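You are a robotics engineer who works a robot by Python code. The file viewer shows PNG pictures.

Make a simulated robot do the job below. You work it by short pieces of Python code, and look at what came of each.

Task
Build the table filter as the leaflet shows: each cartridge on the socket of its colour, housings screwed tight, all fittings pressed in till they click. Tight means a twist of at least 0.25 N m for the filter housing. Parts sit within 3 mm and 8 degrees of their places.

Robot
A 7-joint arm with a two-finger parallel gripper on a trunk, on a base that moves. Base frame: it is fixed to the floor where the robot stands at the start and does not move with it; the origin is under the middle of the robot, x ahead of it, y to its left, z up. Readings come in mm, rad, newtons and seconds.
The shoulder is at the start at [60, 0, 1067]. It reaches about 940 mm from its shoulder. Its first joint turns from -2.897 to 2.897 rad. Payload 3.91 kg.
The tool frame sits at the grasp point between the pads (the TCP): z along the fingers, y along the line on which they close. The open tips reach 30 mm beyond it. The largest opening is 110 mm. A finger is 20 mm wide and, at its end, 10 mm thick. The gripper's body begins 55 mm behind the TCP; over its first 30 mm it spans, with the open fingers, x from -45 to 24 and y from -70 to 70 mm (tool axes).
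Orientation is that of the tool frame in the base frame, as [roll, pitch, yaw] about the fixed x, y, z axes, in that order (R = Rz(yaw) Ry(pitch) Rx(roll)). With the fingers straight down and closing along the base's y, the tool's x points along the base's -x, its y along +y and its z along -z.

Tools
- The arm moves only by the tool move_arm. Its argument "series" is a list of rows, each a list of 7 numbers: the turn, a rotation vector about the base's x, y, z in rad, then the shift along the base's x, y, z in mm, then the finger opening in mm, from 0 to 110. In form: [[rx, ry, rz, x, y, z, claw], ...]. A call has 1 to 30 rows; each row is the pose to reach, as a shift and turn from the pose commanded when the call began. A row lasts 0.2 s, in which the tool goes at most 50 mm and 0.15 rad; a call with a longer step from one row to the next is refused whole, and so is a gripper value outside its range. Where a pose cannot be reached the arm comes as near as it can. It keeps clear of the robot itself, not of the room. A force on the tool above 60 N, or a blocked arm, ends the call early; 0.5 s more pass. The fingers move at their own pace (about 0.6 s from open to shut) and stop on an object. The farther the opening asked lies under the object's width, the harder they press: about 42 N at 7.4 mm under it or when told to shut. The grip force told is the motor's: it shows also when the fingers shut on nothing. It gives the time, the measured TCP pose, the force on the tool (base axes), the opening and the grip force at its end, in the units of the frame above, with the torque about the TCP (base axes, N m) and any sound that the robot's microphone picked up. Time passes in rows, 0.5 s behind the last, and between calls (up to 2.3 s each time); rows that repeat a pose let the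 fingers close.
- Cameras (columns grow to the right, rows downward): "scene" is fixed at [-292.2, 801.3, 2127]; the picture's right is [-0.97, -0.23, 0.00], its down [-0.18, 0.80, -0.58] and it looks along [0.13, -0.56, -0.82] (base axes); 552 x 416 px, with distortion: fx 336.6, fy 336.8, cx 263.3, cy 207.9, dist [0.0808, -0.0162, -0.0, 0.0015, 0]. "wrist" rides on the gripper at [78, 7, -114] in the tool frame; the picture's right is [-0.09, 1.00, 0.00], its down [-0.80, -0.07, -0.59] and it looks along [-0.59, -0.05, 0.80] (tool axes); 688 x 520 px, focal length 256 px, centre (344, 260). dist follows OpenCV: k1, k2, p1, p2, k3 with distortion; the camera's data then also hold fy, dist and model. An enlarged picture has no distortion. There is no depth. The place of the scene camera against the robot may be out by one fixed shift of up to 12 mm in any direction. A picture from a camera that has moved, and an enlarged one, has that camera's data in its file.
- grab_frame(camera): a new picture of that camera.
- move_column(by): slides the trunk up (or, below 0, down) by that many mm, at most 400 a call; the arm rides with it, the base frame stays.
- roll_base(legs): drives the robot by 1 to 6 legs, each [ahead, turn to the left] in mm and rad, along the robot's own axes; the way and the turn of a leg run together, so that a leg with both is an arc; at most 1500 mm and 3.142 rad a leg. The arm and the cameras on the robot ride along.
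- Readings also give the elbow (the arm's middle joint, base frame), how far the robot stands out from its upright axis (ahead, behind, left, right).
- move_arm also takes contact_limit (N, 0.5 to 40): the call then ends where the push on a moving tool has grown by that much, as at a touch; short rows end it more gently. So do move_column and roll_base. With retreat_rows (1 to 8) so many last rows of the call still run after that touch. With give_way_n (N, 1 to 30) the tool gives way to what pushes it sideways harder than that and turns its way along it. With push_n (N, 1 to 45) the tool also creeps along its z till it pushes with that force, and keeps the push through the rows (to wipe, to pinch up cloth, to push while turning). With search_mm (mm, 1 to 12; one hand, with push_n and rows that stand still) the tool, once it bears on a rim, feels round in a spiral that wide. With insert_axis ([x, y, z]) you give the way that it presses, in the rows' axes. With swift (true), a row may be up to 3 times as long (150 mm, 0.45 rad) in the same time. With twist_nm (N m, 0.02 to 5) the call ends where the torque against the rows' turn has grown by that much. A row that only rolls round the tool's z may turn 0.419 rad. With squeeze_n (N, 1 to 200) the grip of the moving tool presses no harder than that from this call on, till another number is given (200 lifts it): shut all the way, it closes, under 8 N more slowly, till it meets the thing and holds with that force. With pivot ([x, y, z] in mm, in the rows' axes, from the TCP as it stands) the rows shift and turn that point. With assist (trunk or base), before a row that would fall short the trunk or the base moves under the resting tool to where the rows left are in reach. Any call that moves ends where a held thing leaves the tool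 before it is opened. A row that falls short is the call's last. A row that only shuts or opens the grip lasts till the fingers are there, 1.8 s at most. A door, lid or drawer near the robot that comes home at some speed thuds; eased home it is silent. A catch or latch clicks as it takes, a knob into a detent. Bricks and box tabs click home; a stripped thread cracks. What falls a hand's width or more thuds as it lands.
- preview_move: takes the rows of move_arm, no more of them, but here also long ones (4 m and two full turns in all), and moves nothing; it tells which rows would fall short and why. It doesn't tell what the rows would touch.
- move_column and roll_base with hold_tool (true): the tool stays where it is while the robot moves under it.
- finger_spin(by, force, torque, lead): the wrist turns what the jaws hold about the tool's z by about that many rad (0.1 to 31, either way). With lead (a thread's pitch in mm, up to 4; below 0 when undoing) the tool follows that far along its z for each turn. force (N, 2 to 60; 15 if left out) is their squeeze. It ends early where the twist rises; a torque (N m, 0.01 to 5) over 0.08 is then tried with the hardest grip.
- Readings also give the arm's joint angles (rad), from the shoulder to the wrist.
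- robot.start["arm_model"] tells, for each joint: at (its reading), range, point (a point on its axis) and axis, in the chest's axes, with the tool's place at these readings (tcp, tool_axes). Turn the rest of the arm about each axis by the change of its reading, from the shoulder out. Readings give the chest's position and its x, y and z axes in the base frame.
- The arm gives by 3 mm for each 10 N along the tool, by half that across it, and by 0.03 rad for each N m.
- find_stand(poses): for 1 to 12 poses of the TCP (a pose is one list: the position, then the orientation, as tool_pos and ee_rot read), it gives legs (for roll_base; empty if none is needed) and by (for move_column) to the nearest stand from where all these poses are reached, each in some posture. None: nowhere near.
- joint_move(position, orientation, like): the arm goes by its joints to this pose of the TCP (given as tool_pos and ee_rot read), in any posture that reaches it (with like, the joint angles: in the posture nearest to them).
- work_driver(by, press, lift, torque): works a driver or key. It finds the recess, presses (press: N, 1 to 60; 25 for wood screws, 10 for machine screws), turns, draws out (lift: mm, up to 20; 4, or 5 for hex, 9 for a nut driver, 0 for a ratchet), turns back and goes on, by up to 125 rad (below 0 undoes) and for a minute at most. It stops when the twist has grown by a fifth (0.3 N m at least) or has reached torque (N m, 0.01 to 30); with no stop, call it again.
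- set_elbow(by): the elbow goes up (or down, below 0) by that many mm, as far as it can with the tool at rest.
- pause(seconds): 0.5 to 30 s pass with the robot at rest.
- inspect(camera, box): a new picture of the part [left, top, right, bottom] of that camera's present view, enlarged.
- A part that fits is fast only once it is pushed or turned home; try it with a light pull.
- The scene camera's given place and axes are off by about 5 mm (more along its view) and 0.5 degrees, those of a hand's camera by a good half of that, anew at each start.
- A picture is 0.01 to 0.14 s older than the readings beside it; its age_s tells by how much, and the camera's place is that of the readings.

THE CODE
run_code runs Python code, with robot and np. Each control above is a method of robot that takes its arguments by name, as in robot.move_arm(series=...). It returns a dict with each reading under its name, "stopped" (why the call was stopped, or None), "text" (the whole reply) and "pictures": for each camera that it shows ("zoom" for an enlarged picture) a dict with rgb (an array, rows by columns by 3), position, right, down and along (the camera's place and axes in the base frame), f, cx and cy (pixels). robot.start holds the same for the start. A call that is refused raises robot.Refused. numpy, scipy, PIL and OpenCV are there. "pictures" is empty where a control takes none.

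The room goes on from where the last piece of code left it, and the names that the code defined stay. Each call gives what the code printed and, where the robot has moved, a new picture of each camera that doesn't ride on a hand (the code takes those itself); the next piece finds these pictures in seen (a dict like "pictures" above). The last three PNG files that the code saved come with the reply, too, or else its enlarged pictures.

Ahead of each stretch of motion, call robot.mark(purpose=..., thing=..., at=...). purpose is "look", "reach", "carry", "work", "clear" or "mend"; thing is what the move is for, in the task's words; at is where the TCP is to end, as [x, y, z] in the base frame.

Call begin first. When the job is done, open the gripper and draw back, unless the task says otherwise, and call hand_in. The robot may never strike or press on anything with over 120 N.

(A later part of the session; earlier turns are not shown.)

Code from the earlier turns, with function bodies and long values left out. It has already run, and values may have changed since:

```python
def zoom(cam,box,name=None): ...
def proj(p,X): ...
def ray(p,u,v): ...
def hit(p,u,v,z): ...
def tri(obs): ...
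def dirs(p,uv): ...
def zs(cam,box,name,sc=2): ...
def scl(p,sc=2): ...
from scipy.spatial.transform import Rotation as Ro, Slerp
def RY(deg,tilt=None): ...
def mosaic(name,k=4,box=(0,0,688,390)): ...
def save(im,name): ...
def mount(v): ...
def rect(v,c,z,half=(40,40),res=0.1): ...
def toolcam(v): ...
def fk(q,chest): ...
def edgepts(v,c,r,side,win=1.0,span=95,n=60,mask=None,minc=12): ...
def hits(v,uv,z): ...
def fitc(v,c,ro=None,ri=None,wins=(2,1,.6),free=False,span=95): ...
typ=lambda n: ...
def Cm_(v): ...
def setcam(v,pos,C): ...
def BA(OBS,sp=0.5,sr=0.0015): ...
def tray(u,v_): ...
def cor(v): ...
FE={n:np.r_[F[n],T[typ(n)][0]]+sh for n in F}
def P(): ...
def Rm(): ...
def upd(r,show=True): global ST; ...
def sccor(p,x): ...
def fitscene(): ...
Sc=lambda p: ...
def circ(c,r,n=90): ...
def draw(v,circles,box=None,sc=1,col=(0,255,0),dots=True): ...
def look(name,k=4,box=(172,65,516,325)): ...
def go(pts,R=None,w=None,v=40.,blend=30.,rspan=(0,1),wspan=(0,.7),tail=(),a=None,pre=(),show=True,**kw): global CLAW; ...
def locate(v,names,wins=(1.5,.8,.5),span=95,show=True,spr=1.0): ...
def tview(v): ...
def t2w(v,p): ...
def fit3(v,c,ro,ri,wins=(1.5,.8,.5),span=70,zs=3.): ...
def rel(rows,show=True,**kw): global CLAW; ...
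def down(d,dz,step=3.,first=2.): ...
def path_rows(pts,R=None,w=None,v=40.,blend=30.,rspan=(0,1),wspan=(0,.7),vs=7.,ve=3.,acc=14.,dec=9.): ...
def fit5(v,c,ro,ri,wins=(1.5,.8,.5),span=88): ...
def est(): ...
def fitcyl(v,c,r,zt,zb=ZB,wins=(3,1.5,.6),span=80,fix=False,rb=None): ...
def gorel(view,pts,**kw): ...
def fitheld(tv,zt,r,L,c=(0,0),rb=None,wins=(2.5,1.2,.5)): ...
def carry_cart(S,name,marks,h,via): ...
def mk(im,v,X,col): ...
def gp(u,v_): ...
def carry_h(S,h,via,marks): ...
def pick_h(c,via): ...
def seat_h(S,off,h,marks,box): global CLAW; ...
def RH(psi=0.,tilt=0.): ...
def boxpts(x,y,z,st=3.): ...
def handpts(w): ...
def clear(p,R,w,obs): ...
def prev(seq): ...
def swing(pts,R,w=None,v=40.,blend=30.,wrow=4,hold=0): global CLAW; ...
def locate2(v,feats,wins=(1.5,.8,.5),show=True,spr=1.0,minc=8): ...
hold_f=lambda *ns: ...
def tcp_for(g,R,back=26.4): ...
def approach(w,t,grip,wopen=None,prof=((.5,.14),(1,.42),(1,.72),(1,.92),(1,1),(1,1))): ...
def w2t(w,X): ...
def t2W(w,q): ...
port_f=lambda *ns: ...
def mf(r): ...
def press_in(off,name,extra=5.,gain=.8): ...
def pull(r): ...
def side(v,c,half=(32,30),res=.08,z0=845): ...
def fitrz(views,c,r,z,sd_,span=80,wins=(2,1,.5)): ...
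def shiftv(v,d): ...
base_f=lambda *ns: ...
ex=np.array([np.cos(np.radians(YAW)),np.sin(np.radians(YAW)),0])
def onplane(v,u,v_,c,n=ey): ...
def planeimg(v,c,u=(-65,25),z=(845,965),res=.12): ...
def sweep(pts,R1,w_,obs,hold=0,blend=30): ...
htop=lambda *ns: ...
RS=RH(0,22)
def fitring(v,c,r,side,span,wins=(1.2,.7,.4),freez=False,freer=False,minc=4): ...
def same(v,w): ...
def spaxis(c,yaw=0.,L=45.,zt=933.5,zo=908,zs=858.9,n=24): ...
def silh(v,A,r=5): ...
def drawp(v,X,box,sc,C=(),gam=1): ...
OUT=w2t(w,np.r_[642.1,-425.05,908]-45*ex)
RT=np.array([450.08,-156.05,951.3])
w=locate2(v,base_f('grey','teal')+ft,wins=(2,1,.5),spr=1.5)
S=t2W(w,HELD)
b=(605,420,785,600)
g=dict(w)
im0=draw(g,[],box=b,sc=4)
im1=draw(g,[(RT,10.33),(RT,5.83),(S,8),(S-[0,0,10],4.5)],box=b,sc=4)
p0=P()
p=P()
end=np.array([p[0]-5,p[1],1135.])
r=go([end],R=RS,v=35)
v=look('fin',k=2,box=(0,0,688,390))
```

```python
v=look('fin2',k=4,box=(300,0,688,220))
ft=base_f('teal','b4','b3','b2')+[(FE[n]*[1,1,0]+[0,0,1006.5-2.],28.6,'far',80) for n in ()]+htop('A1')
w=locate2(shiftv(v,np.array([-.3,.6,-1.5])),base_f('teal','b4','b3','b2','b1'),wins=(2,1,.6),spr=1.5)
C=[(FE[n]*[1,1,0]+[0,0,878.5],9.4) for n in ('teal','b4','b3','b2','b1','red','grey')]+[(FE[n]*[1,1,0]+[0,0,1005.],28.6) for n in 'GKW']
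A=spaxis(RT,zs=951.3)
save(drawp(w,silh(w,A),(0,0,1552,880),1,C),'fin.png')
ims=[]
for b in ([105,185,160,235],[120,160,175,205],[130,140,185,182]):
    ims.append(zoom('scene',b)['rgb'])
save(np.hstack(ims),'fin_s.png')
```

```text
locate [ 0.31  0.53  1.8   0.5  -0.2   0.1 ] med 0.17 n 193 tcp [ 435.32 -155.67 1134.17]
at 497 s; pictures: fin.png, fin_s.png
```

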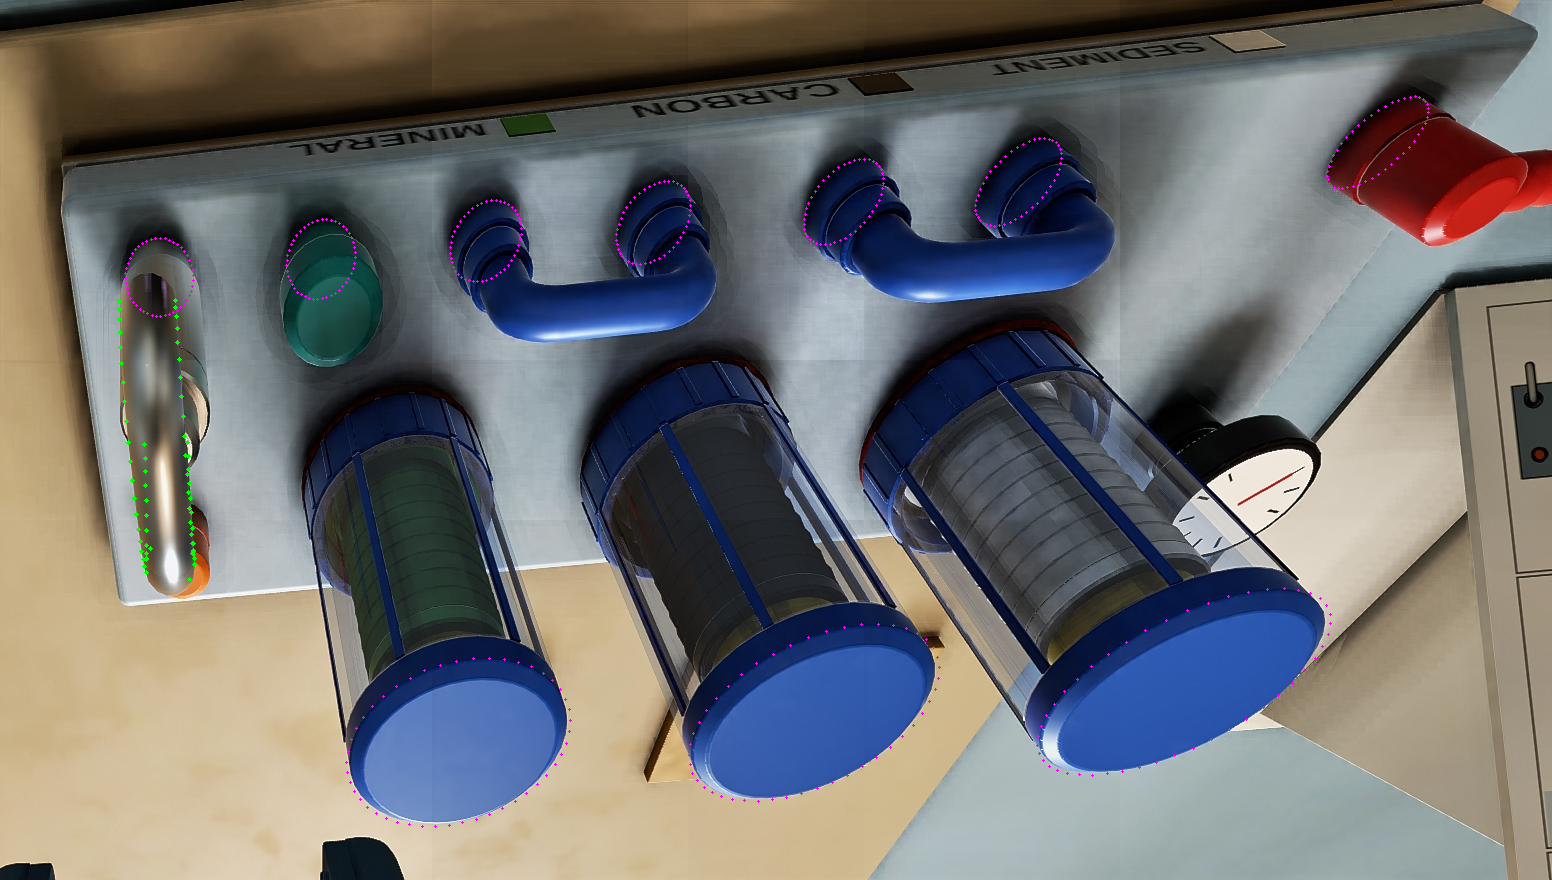

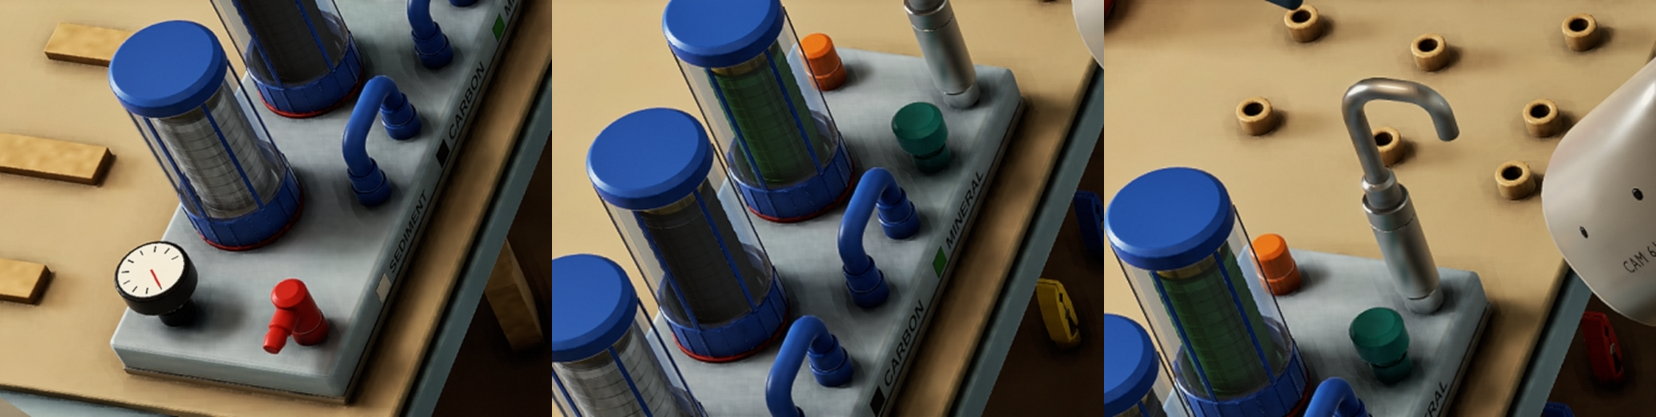

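Request:
hand_in()

```text
Handed in.
```

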